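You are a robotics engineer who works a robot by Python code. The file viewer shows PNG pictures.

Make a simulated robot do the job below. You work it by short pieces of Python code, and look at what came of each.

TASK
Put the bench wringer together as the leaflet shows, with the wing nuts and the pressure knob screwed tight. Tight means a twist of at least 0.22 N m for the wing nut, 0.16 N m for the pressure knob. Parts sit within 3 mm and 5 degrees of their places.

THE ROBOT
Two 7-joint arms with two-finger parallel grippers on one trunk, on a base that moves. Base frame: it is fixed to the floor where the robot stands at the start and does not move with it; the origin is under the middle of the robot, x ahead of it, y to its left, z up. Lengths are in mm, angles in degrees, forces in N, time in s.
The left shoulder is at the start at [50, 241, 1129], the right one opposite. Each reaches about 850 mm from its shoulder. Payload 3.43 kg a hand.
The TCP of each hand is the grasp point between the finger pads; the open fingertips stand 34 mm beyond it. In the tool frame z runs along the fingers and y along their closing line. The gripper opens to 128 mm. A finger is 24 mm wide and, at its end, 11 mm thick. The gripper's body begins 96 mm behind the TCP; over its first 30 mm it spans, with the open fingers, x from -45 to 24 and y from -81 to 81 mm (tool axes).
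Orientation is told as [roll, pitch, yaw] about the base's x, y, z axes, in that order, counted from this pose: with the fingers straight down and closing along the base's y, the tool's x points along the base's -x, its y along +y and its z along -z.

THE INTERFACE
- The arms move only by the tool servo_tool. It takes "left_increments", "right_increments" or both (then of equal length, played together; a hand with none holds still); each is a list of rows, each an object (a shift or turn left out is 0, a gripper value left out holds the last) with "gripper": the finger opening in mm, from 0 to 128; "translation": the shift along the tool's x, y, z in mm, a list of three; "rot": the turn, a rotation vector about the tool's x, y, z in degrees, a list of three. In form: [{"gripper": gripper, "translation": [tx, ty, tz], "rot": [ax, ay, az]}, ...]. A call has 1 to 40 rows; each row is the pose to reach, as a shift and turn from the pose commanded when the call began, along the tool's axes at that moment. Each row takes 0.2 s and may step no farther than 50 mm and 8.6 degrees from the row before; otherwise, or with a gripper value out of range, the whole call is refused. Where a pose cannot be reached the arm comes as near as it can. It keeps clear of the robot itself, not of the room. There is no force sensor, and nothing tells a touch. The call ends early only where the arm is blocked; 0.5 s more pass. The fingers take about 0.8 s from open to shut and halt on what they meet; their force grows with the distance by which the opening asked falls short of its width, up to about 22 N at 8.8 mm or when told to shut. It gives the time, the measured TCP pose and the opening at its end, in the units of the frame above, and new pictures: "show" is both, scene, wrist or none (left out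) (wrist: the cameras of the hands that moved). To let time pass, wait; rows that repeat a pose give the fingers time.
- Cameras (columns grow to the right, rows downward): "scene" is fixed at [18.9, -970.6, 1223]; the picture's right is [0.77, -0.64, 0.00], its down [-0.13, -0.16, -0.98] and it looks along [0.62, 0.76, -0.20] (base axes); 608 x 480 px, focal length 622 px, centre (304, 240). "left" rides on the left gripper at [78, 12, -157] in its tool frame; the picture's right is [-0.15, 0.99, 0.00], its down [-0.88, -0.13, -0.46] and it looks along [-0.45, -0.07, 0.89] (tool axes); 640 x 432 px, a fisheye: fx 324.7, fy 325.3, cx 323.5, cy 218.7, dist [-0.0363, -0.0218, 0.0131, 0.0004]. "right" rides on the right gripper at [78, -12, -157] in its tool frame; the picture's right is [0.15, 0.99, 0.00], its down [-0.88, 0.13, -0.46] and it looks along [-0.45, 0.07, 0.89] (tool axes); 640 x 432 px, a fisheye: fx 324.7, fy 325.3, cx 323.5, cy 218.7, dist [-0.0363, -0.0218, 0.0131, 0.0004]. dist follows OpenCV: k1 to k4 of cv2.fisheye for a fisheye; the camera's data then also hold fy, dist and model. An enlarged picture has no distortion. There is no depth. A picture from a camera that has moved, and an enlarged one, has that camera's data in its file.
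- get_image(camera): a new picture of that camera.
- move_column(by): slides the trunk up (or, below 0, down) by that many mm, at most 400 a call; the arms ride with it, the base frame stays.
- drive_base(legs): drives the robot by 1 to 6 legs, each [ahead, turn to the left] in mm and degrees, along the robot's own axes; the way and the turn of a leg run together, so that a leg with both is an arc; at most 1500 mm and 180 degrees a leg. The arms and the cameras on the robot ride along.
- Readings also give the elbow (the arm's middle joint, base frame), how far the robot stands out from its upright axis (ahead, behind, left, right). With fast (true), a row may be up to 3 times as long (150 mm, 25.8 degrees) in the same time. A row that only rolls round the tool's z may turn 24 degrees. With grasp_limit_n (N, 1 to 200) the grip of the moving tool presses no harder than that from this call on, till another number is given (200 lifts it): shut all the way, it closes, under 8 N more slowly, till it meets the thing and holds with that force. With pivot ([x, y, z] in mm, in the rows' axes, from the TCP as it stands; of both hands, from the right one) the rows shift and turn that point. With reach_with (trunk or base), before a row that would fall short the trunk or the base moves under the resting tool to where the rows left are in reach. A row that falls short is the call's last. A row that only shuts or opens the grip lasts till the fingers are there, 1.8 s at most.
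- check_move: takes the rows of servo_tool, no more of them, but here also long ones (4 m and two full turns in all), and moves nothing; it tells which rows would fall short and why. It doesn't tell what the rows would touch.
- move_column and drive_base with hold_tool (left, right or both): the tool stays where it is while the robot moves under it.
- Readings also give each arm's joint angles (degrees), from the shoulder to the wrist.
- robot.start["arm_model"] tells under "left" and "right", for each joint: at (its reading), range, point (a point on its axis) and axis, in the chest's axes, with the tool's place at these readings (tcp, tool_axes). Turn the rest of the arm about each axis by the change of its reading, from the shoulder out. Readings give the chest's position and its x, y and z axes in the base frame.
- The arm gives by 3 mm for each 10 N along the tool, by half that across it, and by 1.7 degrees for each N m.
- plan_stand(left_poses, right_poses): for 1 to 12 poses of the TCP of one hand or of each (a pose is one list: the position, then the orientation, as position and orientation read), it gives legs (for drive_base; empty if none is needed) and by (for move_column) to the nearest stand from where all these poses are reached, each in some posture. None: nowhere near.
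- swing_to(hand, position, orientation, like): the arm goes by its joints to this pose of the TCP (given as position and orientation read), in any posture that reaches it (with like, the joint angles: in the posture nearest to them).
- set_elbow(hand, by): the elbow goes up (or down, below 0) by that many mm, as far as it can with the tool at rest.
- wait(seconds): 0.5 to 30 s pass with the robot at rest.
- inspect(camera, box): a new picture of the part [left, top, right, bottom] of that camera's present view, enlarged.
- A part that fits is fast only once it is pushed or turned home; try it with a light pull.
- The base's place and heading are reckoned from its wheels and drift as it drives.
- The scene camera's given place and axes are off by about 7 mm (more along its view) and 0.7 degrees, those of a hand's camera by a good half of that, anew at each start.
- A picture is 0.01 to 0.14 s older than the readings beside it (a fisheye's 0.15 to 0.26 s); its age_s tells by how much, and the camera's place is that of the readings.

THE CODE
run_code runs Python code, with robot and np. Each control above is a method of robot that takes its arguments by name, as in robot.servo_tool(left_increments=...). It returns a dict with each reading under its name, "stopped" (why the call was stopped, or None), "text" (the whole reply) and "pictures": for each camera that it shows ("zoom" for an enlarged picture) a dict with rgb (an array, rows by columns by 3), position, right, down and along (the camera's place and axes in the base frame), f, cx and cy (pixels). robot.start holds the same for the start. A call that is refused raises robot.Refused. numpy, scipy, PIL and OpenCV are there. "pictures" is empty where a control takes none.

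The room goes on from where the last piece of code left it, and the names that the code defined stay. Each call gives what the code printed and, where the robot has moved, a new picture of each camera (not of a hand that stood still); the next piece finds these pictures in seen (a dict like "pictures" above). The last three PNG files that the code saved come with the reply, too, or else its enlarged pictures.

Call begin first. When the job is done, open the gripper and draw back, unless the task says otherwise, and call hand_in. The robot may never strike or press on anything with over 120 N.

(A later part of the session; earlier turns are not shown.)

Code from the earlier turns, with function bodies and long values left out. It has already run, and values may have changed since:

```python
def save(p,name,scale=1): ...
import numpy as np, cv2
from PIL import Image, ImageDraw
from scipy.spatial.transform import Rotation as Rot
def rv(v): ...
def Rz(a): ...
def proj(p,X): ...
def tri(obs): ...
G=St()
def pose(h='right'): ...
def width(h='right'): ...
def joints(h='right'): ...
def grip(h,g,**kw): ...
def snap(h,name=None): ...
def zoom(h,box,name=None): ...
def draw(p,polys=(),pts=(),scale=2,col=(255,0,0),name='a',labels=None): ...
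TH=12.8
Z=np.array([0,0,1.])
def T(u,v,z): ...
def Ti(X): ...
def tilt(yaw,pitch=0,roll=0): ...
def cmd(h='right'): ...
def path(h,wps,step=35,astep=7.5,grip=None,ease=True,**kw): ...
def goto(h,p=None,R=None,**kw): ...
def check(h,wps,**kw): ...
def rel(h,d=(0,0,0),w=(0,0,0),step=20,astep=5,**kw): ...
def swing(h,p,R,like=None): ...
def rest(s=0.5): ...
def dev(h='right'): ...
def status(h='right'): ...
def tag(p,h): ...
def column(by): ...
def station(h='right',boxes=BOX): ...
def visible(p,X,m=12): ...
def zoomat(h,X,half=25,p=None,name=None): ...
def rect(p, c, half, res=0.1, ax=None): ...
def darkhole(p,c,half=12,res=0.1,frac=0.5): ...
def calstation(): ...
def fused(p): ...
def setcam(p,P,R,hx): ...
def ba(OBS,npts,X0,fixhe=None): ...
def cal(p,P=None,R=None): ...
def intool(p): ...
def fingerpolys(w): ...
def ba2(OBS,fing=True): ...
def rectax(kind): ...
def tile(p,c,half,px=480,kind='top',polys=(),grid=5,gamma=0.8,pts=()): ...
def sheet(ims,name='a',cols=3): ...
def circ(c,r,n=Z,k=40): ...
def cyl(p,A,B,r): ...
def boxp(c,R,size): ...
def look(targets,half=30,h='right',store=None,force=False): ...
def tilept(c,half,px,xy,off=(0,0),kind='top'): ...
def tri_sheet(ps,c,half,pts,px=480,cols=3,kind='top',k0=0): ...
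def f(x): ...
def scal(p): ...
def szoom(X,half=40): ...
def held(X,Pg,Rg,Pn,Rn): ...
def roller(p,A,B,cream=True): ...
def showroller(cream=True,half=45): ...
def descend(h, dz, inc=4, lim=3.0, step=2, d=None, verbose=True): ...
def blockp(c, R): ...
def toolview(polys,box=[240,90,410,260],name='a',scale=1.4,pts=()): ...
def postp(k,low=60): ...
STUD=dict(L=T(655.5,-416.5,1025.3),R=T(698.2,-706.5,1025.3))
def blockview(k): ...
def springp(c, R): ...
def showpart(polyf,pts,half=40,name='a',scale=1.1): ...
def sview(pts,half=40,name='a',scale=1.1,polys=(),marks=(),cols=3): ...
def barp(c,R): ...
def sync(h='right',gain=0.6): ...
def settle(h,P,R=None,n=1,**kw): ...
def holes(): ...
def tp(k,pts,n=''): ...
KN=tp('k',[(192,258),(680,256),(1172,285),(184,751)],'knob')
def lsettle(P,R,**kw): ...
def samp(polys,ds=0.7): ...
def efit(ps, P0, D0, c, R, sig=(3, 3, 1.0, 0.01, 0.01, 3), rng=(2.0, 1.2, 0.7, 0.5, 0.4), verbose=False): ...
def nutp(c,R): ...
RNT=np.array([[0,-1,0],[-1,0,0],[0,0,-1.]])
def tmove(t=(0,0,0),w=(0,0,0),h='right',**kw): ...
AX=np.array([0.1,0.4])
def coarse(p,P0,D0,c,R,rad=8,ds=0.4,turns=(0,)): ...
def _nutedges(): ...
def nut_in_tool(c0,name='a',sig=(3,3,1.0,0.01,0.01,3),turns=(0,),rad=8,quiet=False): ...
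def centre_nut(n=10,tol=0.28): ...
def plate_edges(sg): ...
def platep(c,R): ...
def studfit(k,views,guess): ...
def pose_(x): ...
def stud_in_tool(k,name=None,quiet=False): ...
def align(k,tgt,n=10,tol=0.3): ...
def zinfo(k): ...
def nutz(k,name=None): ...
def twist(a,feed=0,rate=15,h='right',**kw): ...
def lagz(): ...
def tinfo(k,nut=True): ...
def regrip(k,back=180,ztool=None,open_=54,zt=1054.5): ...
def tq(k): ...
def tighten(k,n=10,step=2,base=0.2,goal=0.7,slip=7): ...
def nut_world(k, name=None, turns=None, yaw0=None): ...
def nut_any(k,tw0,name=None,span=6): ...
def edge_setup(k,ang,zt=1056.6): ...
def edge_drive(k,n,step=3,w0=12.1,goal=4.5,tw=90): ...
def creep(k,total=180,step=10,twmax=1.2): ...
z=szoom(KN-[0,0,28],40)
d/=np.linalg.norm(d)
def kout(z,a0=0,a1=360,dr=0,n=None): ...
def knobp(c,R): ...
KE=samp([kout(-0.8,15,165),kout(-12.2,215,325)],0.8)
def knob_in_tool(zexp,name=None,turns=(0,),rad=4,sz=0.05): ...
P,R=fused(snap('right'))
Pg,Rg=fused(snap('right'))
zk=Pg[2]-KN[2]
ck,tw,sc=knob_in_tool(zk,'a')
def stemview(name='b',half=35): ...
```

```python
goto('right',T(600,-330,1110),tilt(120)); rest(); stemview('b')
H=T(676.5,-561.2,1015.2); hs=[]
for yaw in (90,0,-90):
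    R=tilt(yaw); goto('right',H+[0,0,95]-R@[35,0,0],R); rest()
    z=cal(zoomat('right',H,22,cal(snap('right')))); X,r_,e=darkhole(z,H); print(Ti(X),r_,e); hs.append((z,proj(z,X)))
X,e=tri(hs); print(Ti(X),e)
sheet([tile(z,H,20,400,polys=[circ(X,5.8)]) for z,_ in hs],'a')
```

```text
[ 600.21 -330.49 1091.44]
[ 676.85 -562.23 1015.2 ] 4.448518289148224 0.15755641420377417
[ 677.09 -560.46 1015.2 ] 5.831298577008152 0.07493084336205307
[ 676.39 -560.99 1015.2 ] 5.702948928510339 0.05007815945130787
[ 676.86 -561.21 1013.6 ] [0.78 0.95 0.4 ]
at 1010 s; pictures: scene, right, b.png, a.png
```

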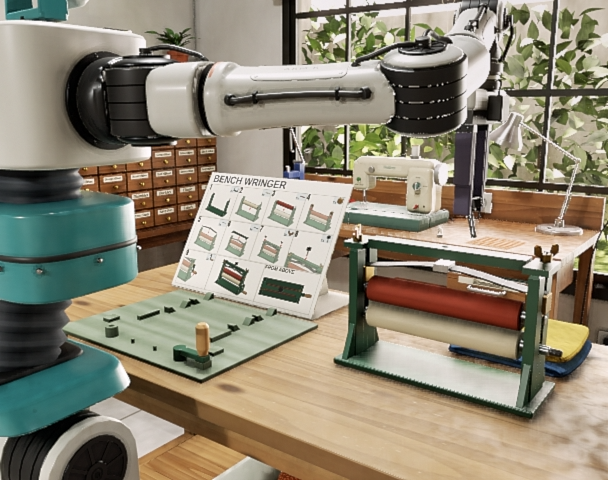

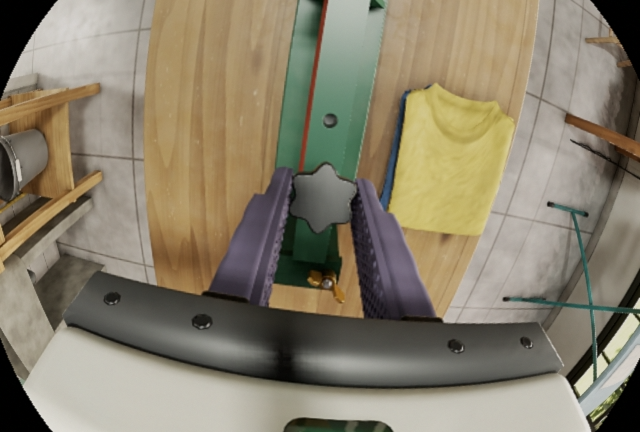

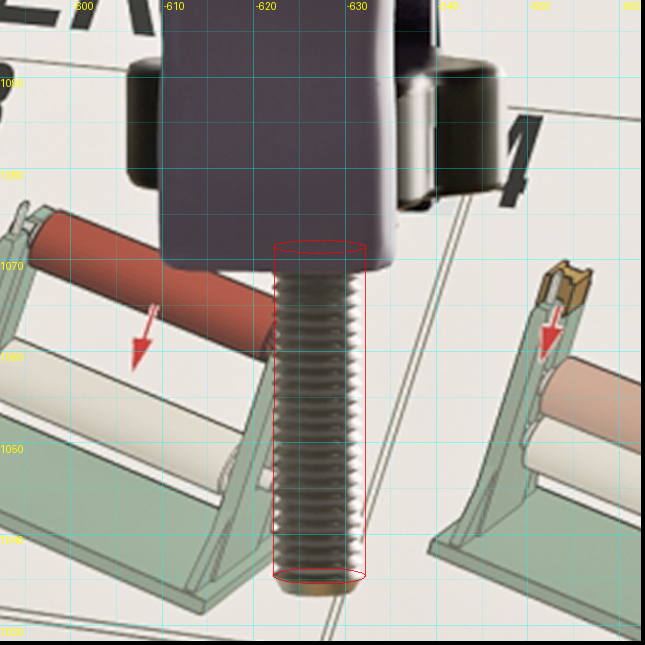

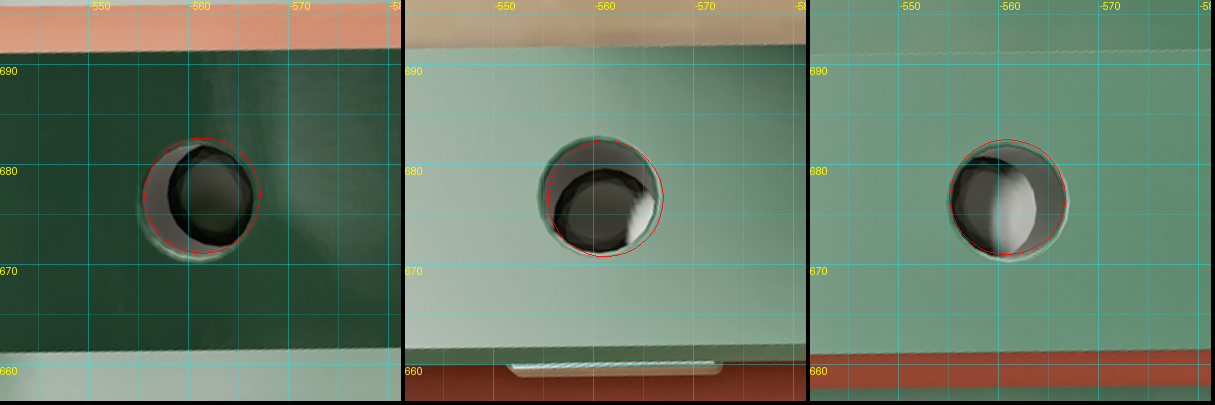

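```python
H=T(676.5,-560.8,1015.2); ck=np.array([1.3,0.39,16.1])
goto('right',H+[0,0,95],tilt(30)); Rk=tilt(170); goto('right',H+[0,0,90]-Rk@[*ck[:2],0],Rk)
print(settle('right',H+[0,0,77]-Rk@[*ck[:2],0],Rk,step=5)); rest(); status()
def knobcheck():
    z=cal(zoom('right',[250,110,400,260])); P,R=fused(z); tip=P+R@(ck+[0,0,57.5]); print('tip-hole',Ti(tip-H))
    draw(z,barp(H,Rz(TH+0.65)),[H],scale=1.2,name='a')
    s_=szoom(H+[0,0,8],25); draw(s_,cyl(s_,tip,tip+[0,0,30],5)+[circ(H,5.8)],scale=1.2,name='b')
knobcheck()
```

```text
(array([-1.3,  1.4, -2.8]), array([ 0.11,  0.17, -0.08]))
right cmd [ 675.3 -560.2 1092.2] [  0.   0. 170.] dev [ 0.3 -0.9 -0.4] [ 0.13  0.18 -0.  ] w 36.6 q [90.2, 72.0, -73.1, 92.0, 90.8, -107.3, -148.5] elb [ 402. -649. 1239.] cz 1232.2 t 1021.2
tip-hole [-0.5  -0.12  2.48]
at 1021 s; pictures: scene, right, a.png, b.png
```

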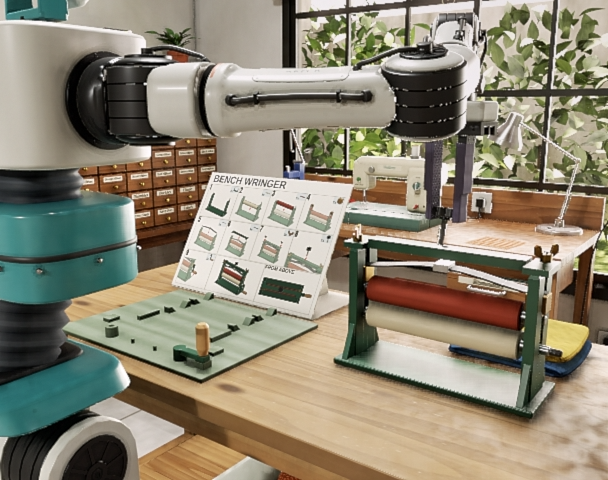

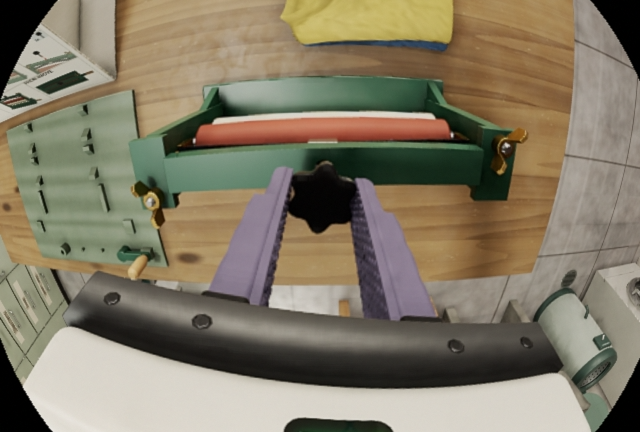

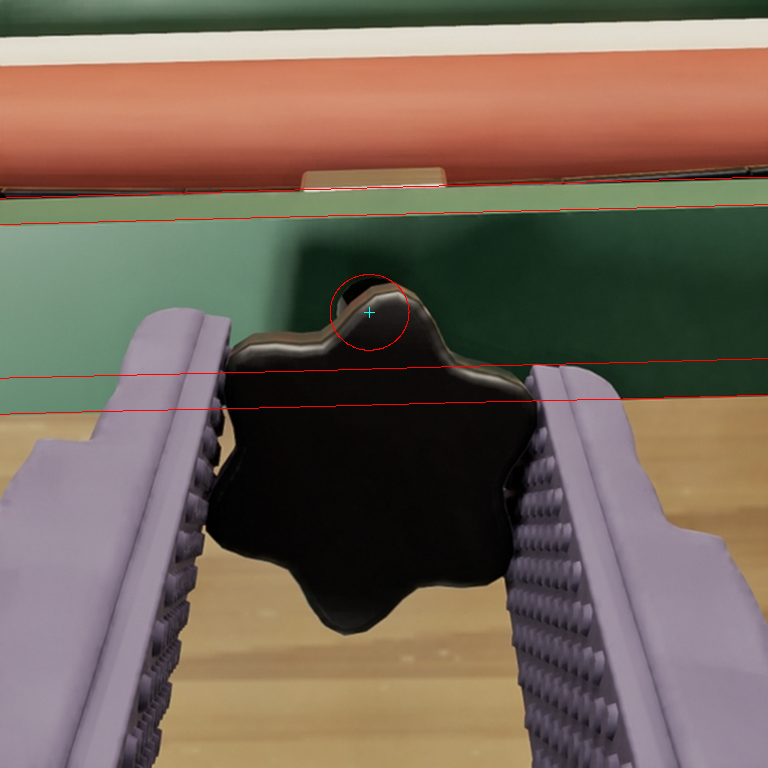

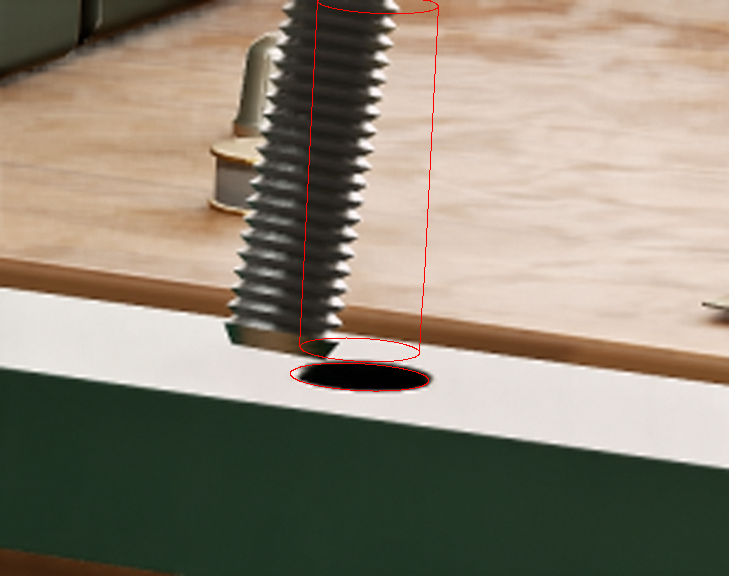

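```python
rel('right',[0,0,25],step=8)
def stem_axis(zlo,zhi,name=None,guess=None):
    # lateral place of the stem (as the scene camera sees it) at heights zlo..zhi, relative to the TCP
    P,R=fused(snap('right')); c=np.array([P[0],P[1],(zlo+zhi)/2]); z=szoom(c,32)
    d=c-z['position']; d[2]=0; d/=np.linalg.norm(d); ex=np.cross(d,Z)
    im,X=rect(z,c,(24,(zhi-zlo)/2+12),0.08,(ex,-Z))
    if name: sheet([tile(z,c,(24,(zhi-zlo)/2+12),600,kind=(ex,-Z),grid=0,polys=[[P+R@[*ck[:2],0],P+R@[*ck[:2],75]]])],name)
    return ex
goto('right',None,tilt(114)); rest(); status()
P=pose()[0]; stem_axis(P[2]-72,P[2]-36,'a')
sview([STUD['L'],STUD['R']],25,'b')
```

```text
right cmd [ 675.3 -560.2 1117.2] [  0.   0. 114.] dev [ 1.4 -0.5 -1.2] [0.18 0.08 0.2 ] w 36.6 q [95.4, 70.9, -74.7, 90.2, 92.2, -110.2, -92.9] elb [ 407. -645. 1248.] cz 1230.1 t 1025.8
at 1026 s; pictures: scene, right, a.png, b.png
```

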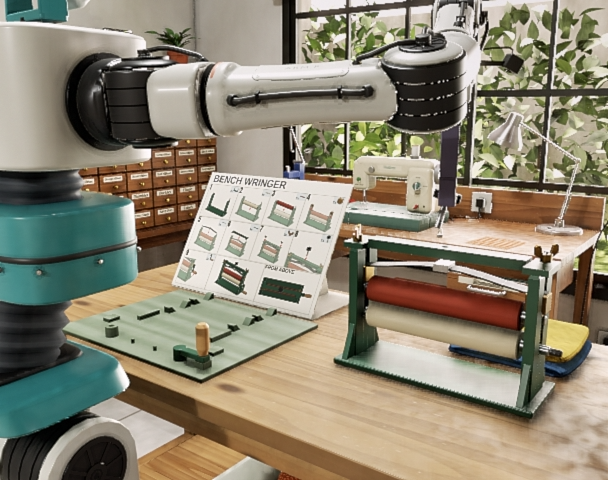

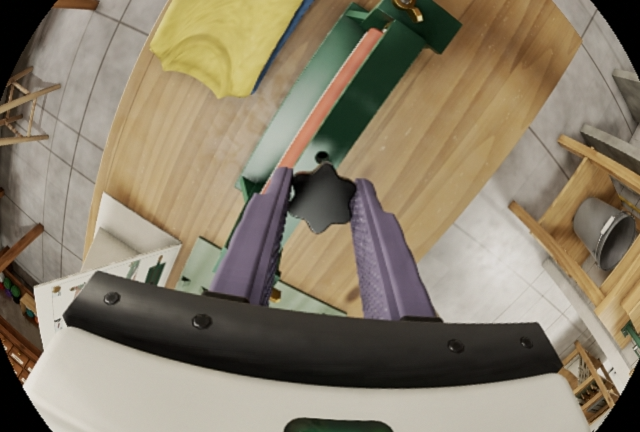

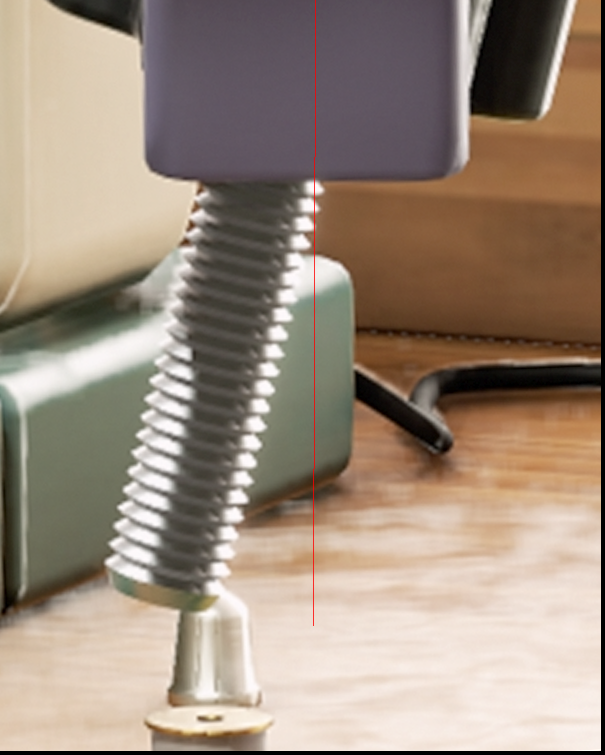

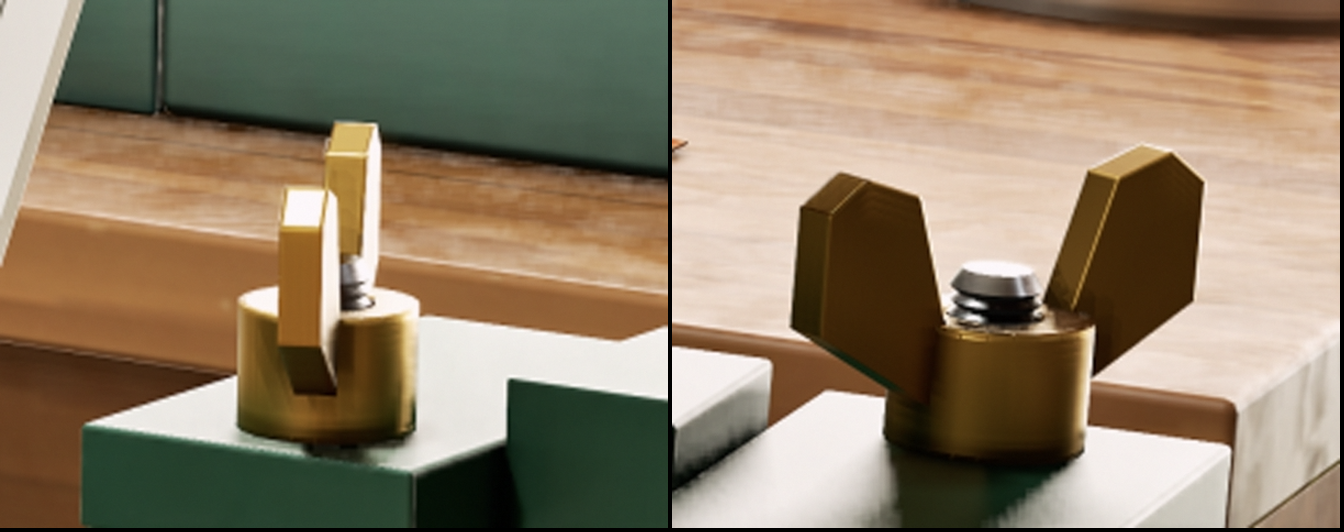

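```python
Rk=tilt(180.65)
goto('right',T(713,-560.5,1110),Rk)
print(settle('right',T(713,-560.5,1098),Rk,step=8))
goto('right',T(713,-560.5,1081),step=5); rest(); status()
ims=[]
for u in (705,701,698):
    goto('right',T(u,-560.5,1081),step=1.5); rest(); status()
    P=pose()[0]; stem_axis(P[2]-66,P[2]-36,'t'); ims.append(np.array(Image.open('t.png')))
import os; os.remove('t.png'); sheet(ims,'a')
```

```text
(array([ 0.9,  0.2, -1.3]), array([ 0.04, -0.22, -0.08]))
right cmd [ 713.  -560.5 1081. ] [   0.     0.  -179.3] dev [ 0.1 -1.6  1.5] [ 0.2  -0.2  -0.15] w 36.6 q [90.5, 66.1, -74.9, 83.1, 88.3, -105.3, -162.5] elb [ 431. -634. 1237.] cz 1232.2 t 1032.1
right cmd [ 705.  -560.5 1081. ] [   0.     0.  -179.3] dev [ 2.7 -0.4  1.2] [ 0.2  -0.1  -0.15] w 36.6 q [90.4, 67.1, -74.6, 84.7, 88.8, -105.5, -161.7] elb [ 427. -636. 1237.] cz 1232.2 t 1034.5
right cmd [ 701.  -560.5 1081. ] [   0.     0.  -179.3] dev [ 2.6 -0.4  3.3] [ 0.31 -0.7  -0.05] w 36.6 q [90.2, 68.0, -74.3, 85.9, 89.0, -105.1, -161.5] elb [ 422. -639. 1236.] cz 1231.8 t 1036.3
right cmd [ 698.  -560.5 1081. ] [   0.     0.  -179.3] dev [ 4.6 -1.1  3.3] [ 0.31 -0.8  -0.15] w 36.6 q [90.2, 68.4, -74.2, 86.5, 89.1, -105.1, -161.3] elb [ 421. -639. 1238.] cz 1231.8 t 1037.4
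at 1037 s; pictures: scene, right, a.png
```

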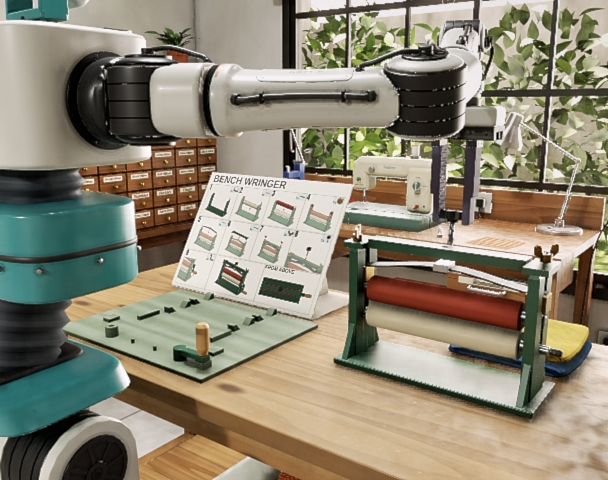

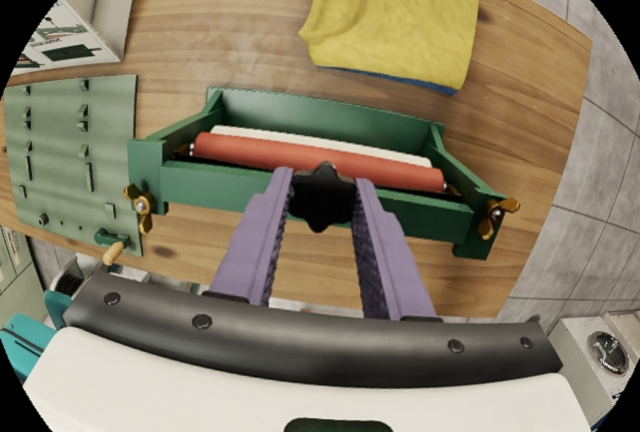

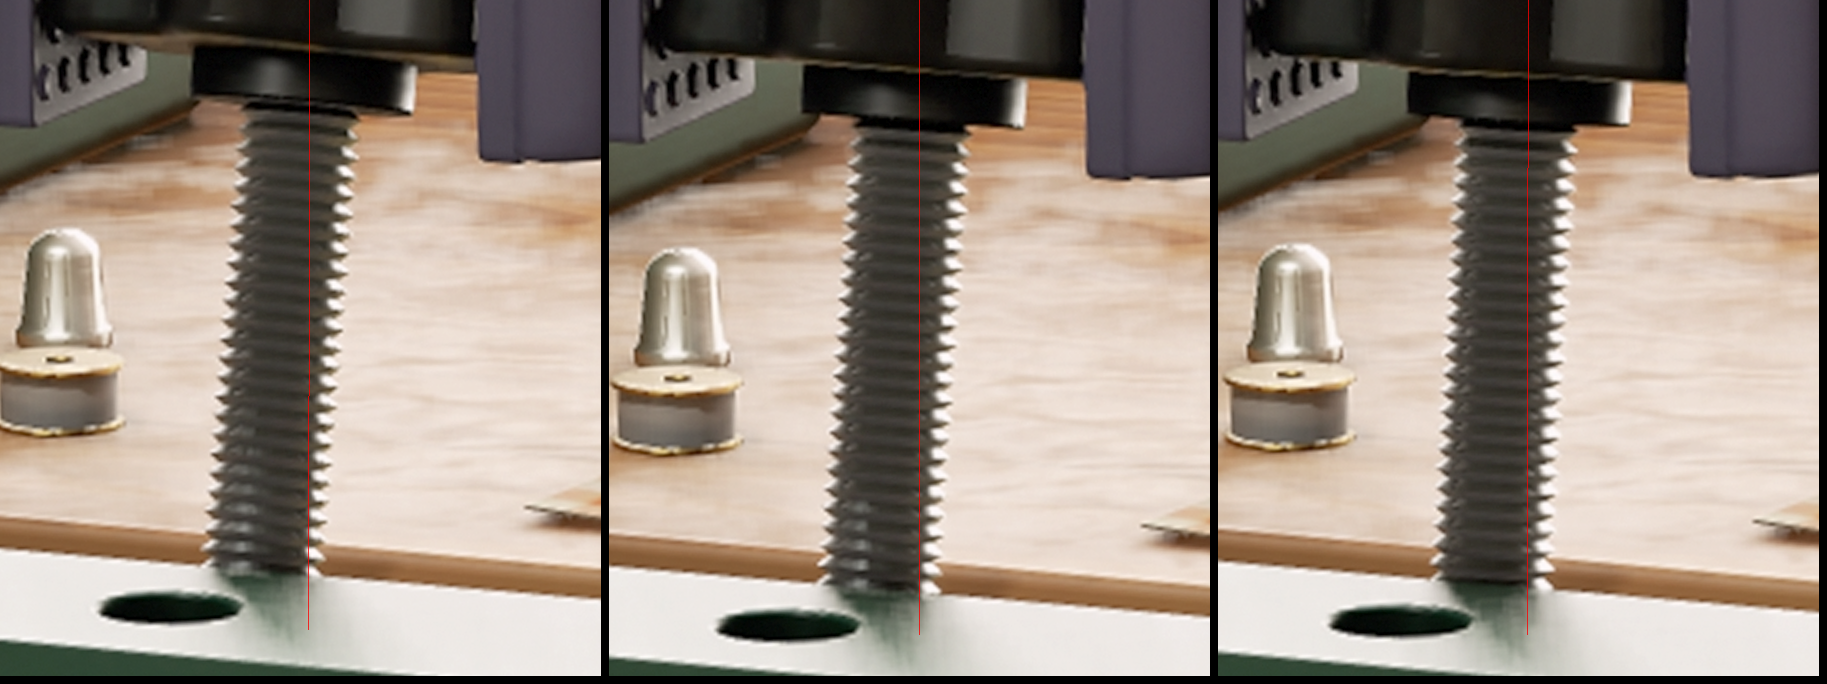

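```python
grip('right',0,grasp_limit_n=6); rest(1); status()
ims=[]
for u in (698,696.5,695.3):
    goto('right',T(u,-560.5,1081),step=1); rest(); status()
    P=pose()[0]; stem_axis(P[2]-66,P[2]-36,'t'); ims.append(np.array(Image.open('t.png')))
os.remove('t.png'); sheet(ims,'a')
```

```text
right cmd [ 698.  -560.5 1081. ] [   0.     0.  -179.3] dev [ 1.6 -1.9  2. ] [-0.1  -0.   -0.05] w 36.6 q [90.2, 68.2, -74.4, 86.4, 89.0, -105.8, -161.2] elb [ 420. -638. 1239.] cz 1231.8 t 1039.2
right cmd [ 698.  -560.5 1081. ] [   0.     0.  -179.3] dev [ 1.6 -1.9  2. ] [-0.2  -0.   -0.05] w 36.6 q [90.2, 68.2, -74.4, 86.4, 89.0, -105.9, -161.2] elb [ 420. -638. 1239.] cz 1231.8 t 1040.0
right cmd [ 696.5 -560.5 1081. ] [   0.     0.  -179.3] dev [ 1.7 -0.4  2.4] [-0.2  -0.   -0.05] w 37.0 q [90.1, 68.6, -74.3, 86.8, 89.1, -105.8, -161.1] elb [ 421. -641. 1239.] cz 1232.3 t 1041.1
right cmd [ 695.3 -560.5 1081. ] [   0.     0.  -179.3] dev [ 1.4 -1.5  0.7] [-0.2  -0.   -0.05] w 36.7 q [90.0, 68.9, -74.3, 87.4, 89.2, -105.7, -160.8] elb [ 420. -642. 1238.] cz 1232.3 t 1042.4
at 1042 s; pictures: scene, right, a.png
```

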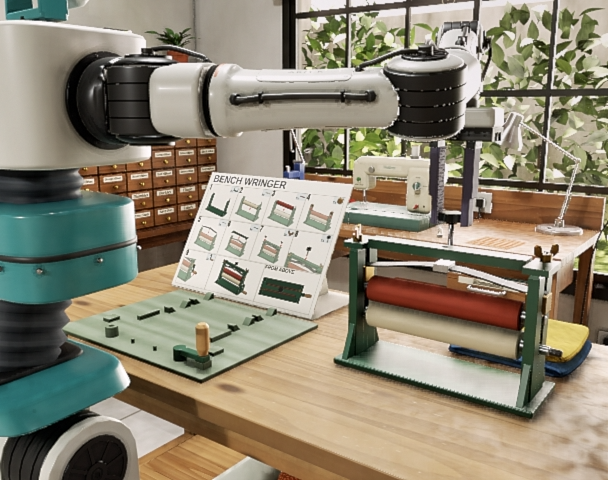

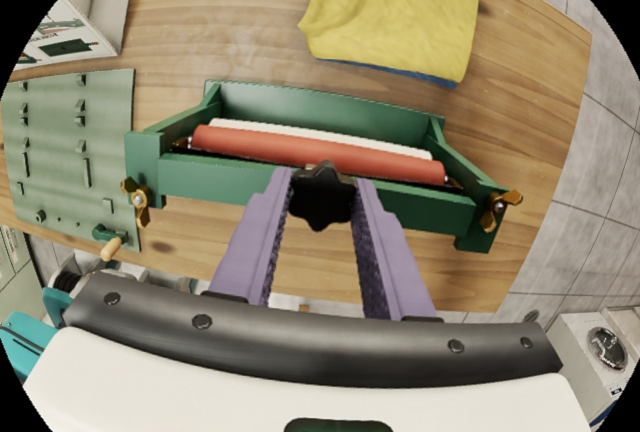

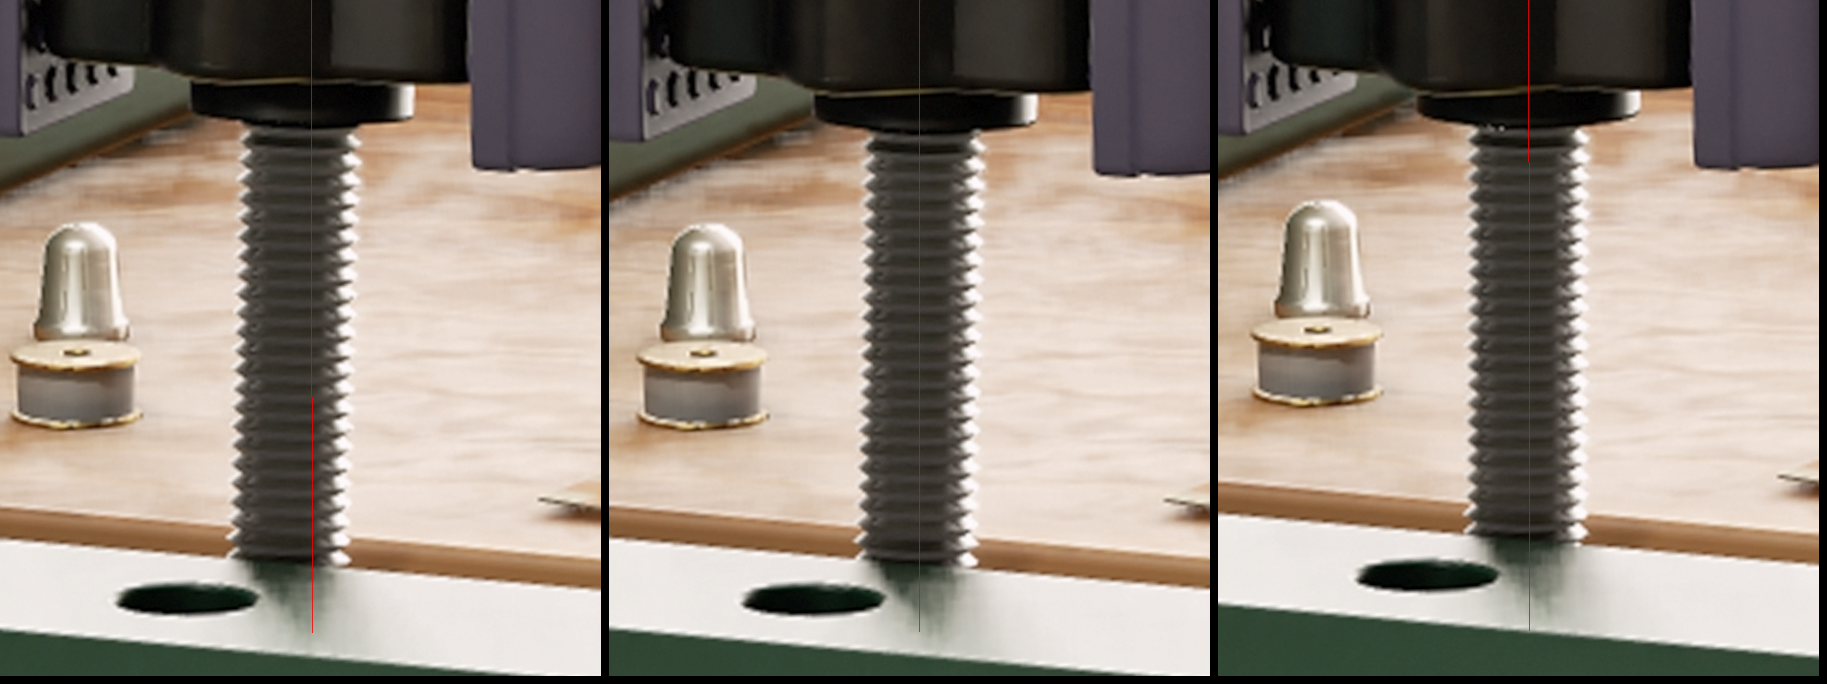

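```python
grip('right',0,grasp_limit_n=200); rest(1)
goto('right',T(702,-560.5,1081),step=2); goto('right',T(702,-560.5,1110),step=8)
goto('right',T(676,-560.5,1112),tilt(114)); rest(); status()
ck,tw,sc=knob_in_tool(16.1,'b',sz=3); print(ck,tw)
P=pose()[0]; stem_axis(P[2]-72,P[2]-36,'a')
```

```text
right cmd [ 676.  -560.5 1112. ] [  0.   0. 114.] dev [ 1.8 -1.2  1.3] [ 0.31 -0.19  0.2 ] w 36.3 q [94.7, 71.1, -74.6, 90.4, 91.9, -109.6, -93.0] elb [ 408. -646. 1248.] cz 1231.7 t 1050.0
[ 1.69  0.36 15.77] -0.2269311582261338
at 1050 s; pictures: scene, right, b.png, a.png
```

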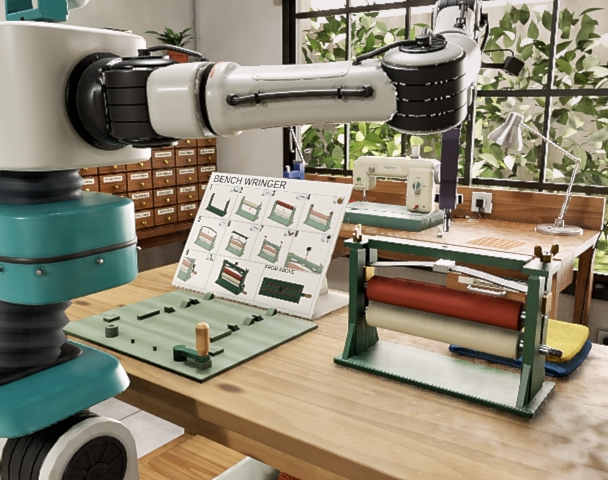

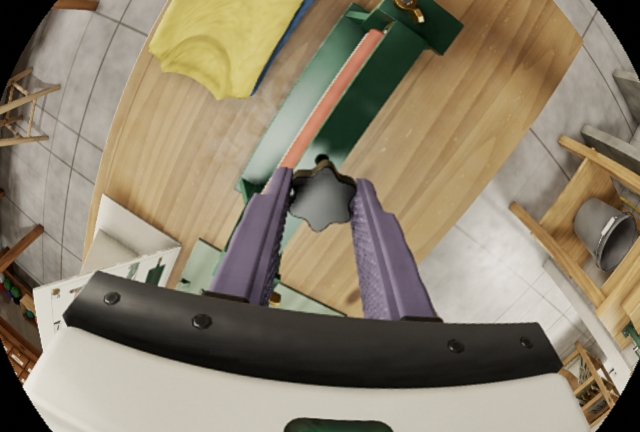

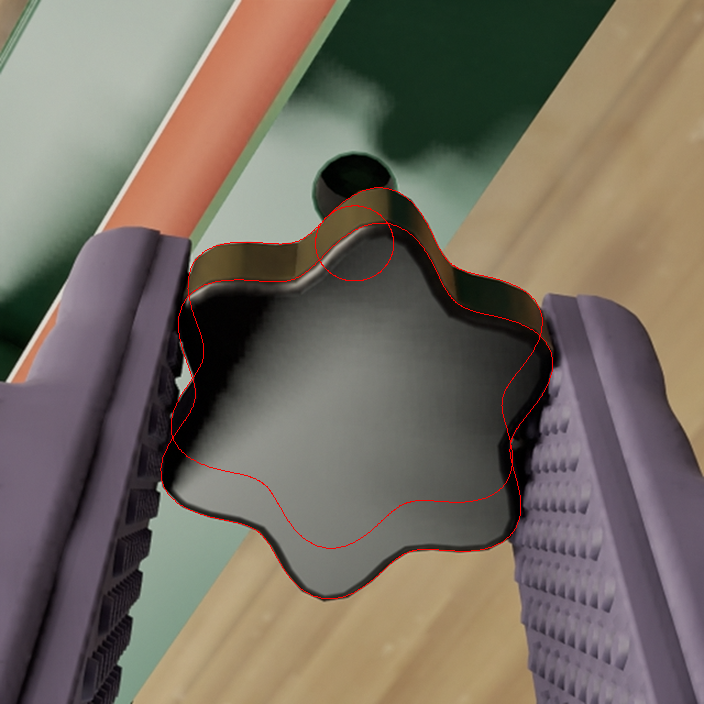

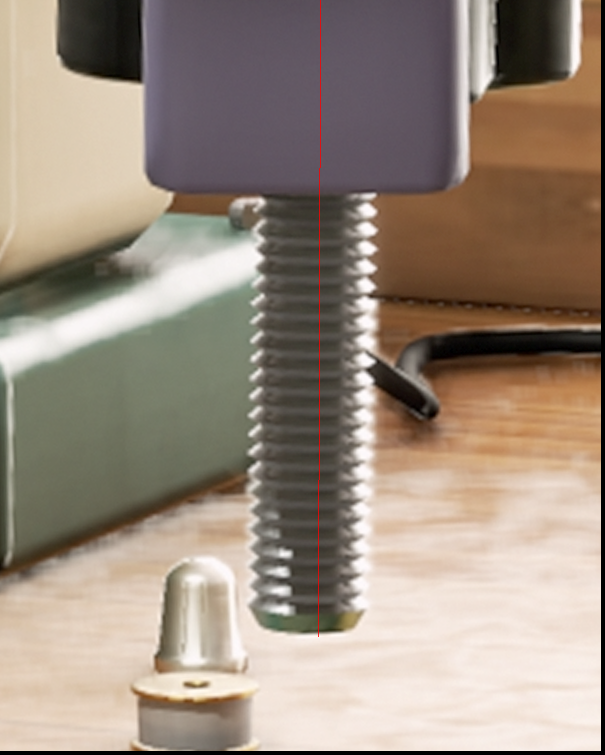

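```python
ck=np.array([0.6,0.38,15.9]); Rk=tilt(170)
print(settle('right',H+[0,0,88]-Rk@[*ck[:2],0],Rk,step=8))
goto('right',H+[0,0,77.5]-Rk@[*ck[:2],0],step=3); rest(); status(); knobcheck()
```

```text
(array([-0.6, -1.5,  1.2]), array([0.12, 0.15, 0.01]))
right cmd [ 676.  -560.3 1092.7] [  0.   0. 170.] dev [ 1.9 -1.9 -0.8] [ 0.12  0.08 -0.  ] w 36.3 q [93.7, 71.7, -76.7, 91.2, 91.8, -106.8, -148.8] elb [ 403. -647. 1240.] cz 1230.5 t 1055.5
tip-hole [ 1.48 -0.08  4.33]
at 1056 s; pictures: scene, right, a.png, b.png
```

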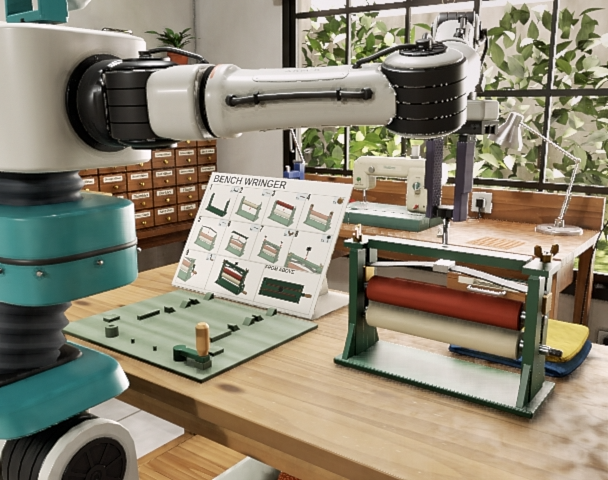

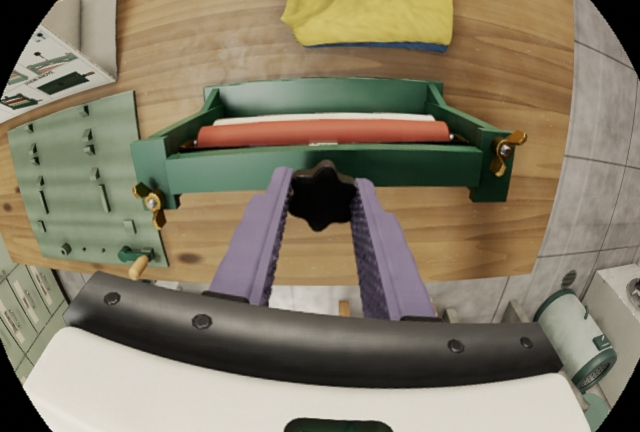

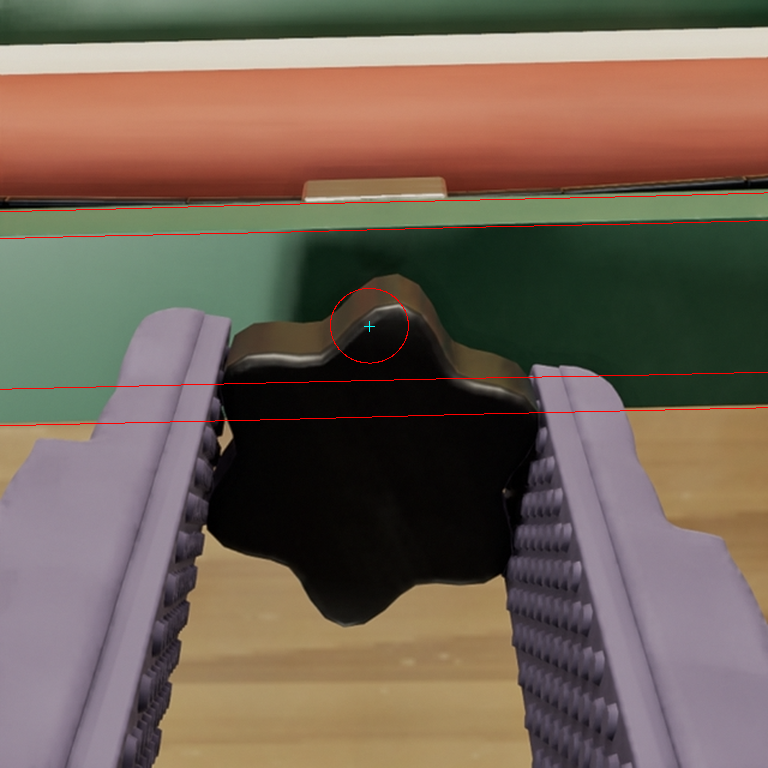

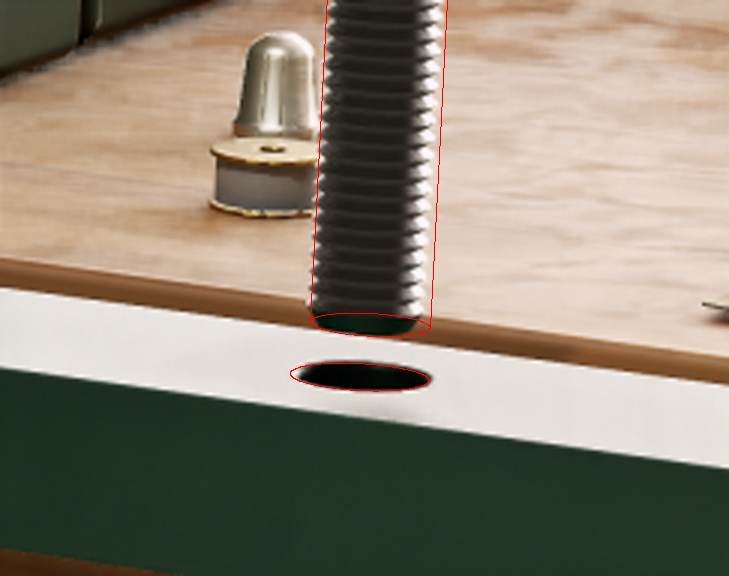

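```python
rel('right',T(-1.3,-0.3,0)); rest()
def kinfo():
    rest(); P,R=fused(snap('right')); tip=P+R@(ck+[0,0,57.5]); lag=P[2]-cmd()[0][2]
    print('tip-hole',Ti(tip-H),'lag %.1f'%lag,'w',width()); return lag,tip
l0,_=kinfo()
for i in range(16):
    tmove([0,0,2.0]); l,tip=kinfo()
    if l-l0>2.8 or tip[2]<990: break
sview([H+[0,0,0]],45,'b',scale=1.3)
```

```text
tip-hole [0.27 0.15 4.86] lag 0.8 w 36.3
tip-hole [0.58 0.42 3.19] lag 1.1 w 36.3
tip-hole [-0.27  0.9   1.21] lag 1.1 w 36.3
tip-hole [ 0.19  0.86 -1.64] lag 0.3 w 36.3
tip-hole [-0.89  0.89 -3.61] lag 0.3 w 36.3
tip-hole [-0.16  0.71 -5.03] lag 0.9 w 36.3
tip-hole [-1.53  1.55 -7.18] lag 0.7 w 36.3
tip-hole [-0.58  0.6  -9.73] lag 0.2 w 36.3
tip-hole [ -1.07   2.07 -11.69] lag 0.2 w 36.3
tip-hole [ -0.61   0.79 -14.6 ] lag -0.7 w 36.3
tip-hole [ -1.     0.62 -15.65] lag 0.3 w 36.3
tip-hole [ -1.84  -0.03 -17.72] lag 0.2 w 36.3
tip-hole [ -1.86  -0.07 -17.73] lag 2.2 w 36.3
tip-hole [ -1.78  -0.05 -17.75] lag 4.2 w 36.3
at 1070 s; pictures: scene, right, b.png
```

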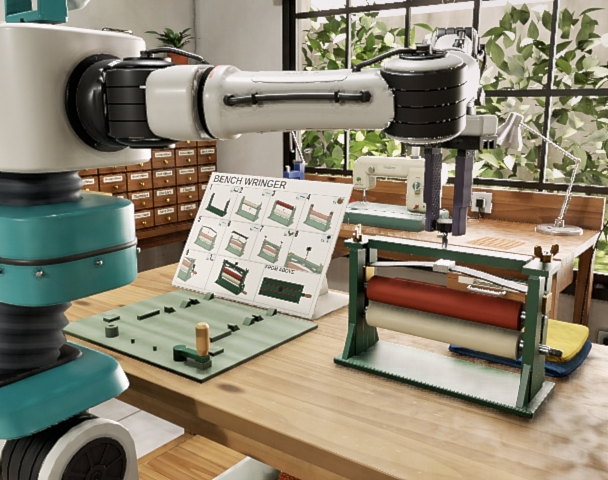

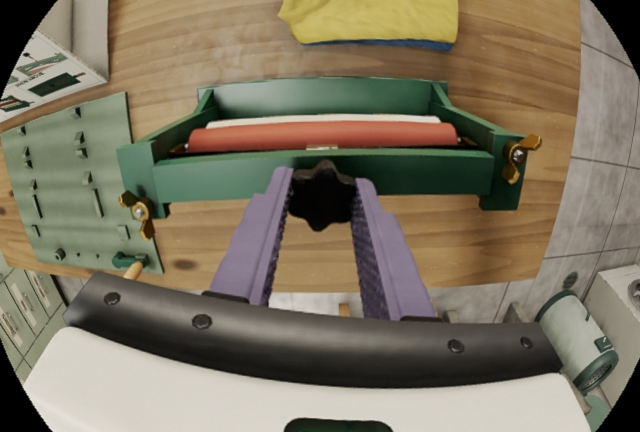

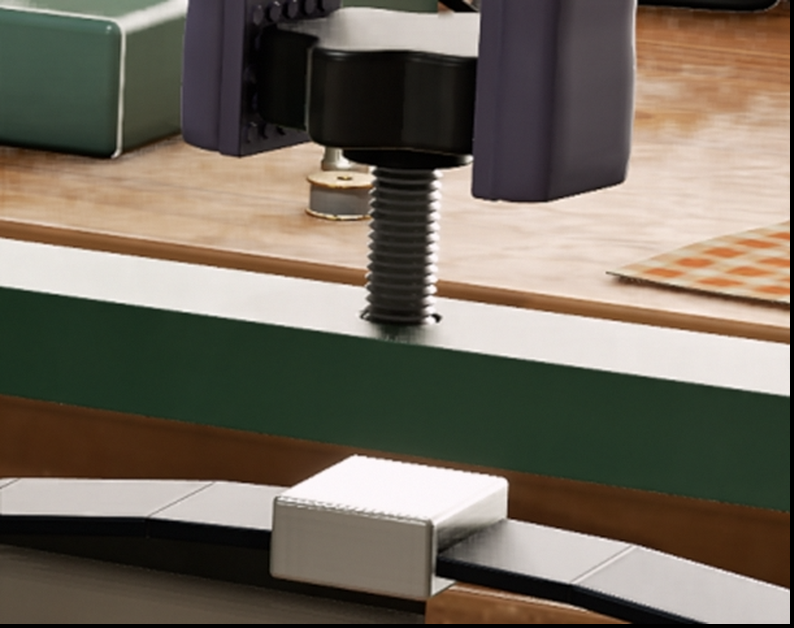

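```python
def knobz(name=None):
    z=szoom(H+[0,0,20],25); d=H-z['position']; d[2]=0; d/=np.linalg.norm(d); ex=np.cross(d,Z)
    c=H+6.8*ex-5.9*d+[0,0,18]; im,X=rect(z,c,(0.5,12),0.05,(ex,-Z)); g=im.astype(float).mean((1,2)); zs=X[:,0,2]
    idx=np.where(g<70)[0]
    if name: save(z,name)
    return round(float(zs[idx.max()]),2) if len(idx) else None
rel('right',T(1.2,0,1.5)); kinfo(); print(knobz())
for i in range(4):
    twist(45,0.19,rate=7.5,pivot=[1.1,0,0]); 
    p_,R_=G.cmd['right']; Rprev=R_@rv([0,0,-45]); G.cmd['right']=(p_+Rprev@[1.1,0,0]-R_@[1.1,0,0],R_)
    kinfo(); print(knobz(),lagz()[0],knob_in_tool(15.9,None,turns=(0,-3))[:2])
sview([H+[0,0,0]],45,'b',scale=1.3)
```

```text
tip-hole [ -1.86  -0.02 -17.77] lag 2.6 w 36.3
1038.05
tip-hole [ -0.31   0.97 -17.04] lag 3.6 w 36.3
1032.8 [-0.03  0.12  0.29] (array([ 1.59,  0.38, 15.9 ]), np.float64(-0.37124344863009484))
tip-hole [  1.08   1.39 -17.5 ] lag 3.3 w 36.3
1037.7 [-0.09  0.04  0.04] (array([ 1.61,  0.37, 15.9 ]), np.float64(-0.21467707867832123))
tip-hole [  1.11  -0.04 -18.04] lag 2.9 w 36.3
1037.5 [-0.17  0.07  0.11] (array([ 1.65,  0.42, 15.9 ]), np.float64(-0.2365894475374768))
tip-hole [  1.47  -0.42 -18.36] lag 2.8 w 36.3
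1037.3 [-0.06  0.09  0.17] (array([ 1.74,  0.29, 15.9 ]), np.float64(-0.06259317406289222))
at 1080 s; pictures: scene, right, b.png
```

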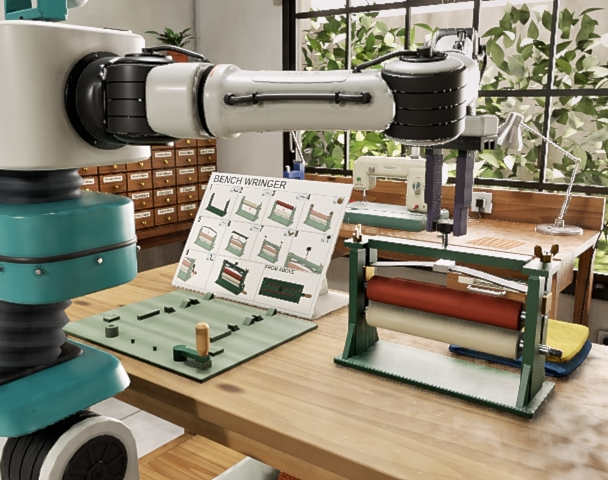

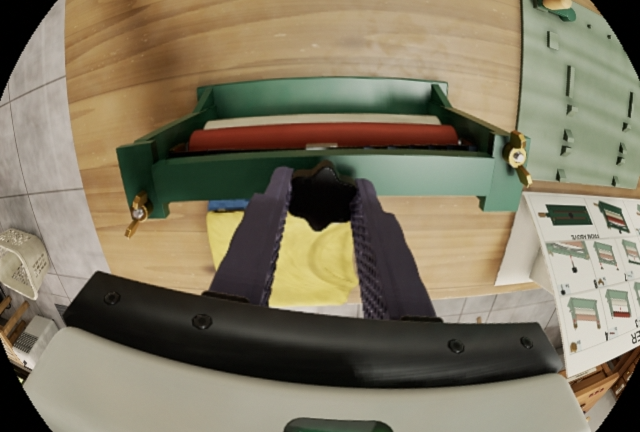

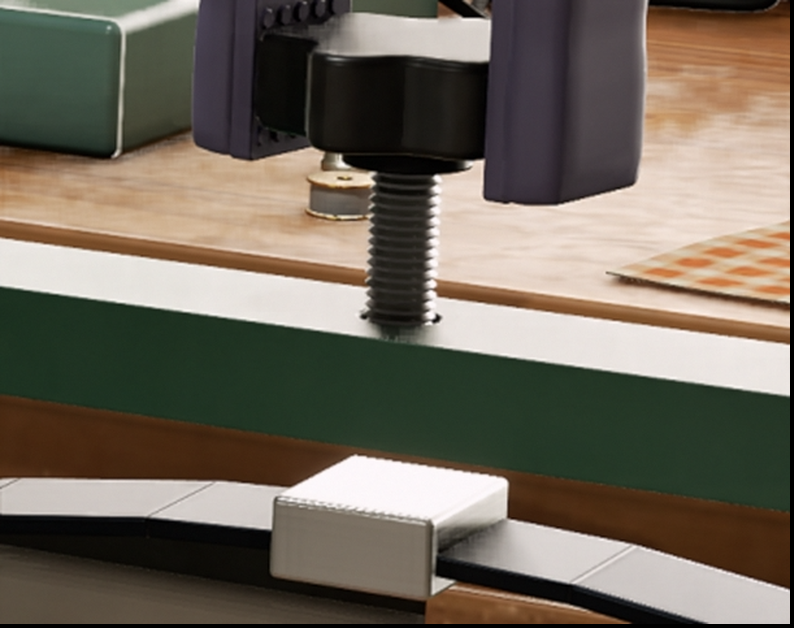

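```python
def gripw(g,**kw):
    grip('right',g,**kw); w=width()
    for i in range(4):
        rest()
        if abs(width()-w)<0.3 and (g==0 or abs(width()-g)<1.5): break
        w=width()
    return width()
def kregrip(back):
    gripw(54); twist(-back/2,0,rate=22); twist(-back/2,0,rate=22); rest()
    zb=knobz(); top=zb+17.3
    for i in range(3):
        P,R=fused(snap('right')); c,tw,sc=knob_in_tool(P[2]-top,None,turns=(0,-3,3,-6,6),rad=4); e=c[:2]-AX; dz=P[2]-top-16
        if np.linalg.norm(e)<0.8 and abs(dz)<1.5: break
        tmove([*(0.7*e),0.8*dz if abs(dz)>1 else 0]); rest()
    if abs(tw)>1.5: twist(tw)
    w=gripw(0); print('  regrip',c,'tw %.1f'%tw,'knobz',zb,'w',w); G.top=top
    return zb
def kstate():
    rest(); z=snap('right'); P,R=fused(z); w,lz=lagz(); c,tw,sc=knob_in_tool(16,None,turns=(0,-2,-4,-6),rad=3)
    return w[2],tw,lz
rel('right',[0,0,2.0]); back=180
for i in range(5):
    zb=kregrip(back); back=300
    twist(150,0.62,rate=15); twist(150,0.62,rate=15); l,tw,lz=kstate(); print('lag %.2f tw %.2f lz %.1f w %.1f q7 %.0f'%(l,tw,lz,width(),joints()[6]),knobz())
    if l>0.7 or tw<-2: break
sview([H+[0,0,0]],45,'b',scale=1.3)
```

```text
regrip [ 1.17  1.15 15.15] tw -0.3 knobz 1037.3 w 36.8
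lag -0.12 tw -0.30 lz -0.8 w 36.8 q7 152 1036.05
  regrip [-0.33  0.52 16.19] tw -0.0 knobz 1036.05 w 36.2
lag -0.22 tw -0.04 lz 0.5 w 36.2 q7 152 1034.85
  regrip [ 0.11 -0.08 15.99] tw 0.2 knobz 1034.85 w 36.7
lag 0.05 tw 0.13 lz 0.7 w 36.7 q7 151 1033.6
  regrip [ 0.45  0.82 15.79] tw 0.0 knobz 1033.6 w 36.5
lag 0.05 tw -0.05 lz 0.0 w 36.5 q7 151 1032.35
  regrip [ 0.68  0.75 14.71] tw 0.1 knobz 1032.35 w 36.4
lag 0.48 tw 0.15 lz 2.0 w 36.5 q7 151 1032.1
at 1149 s; pictures: scene, right, b.png
```

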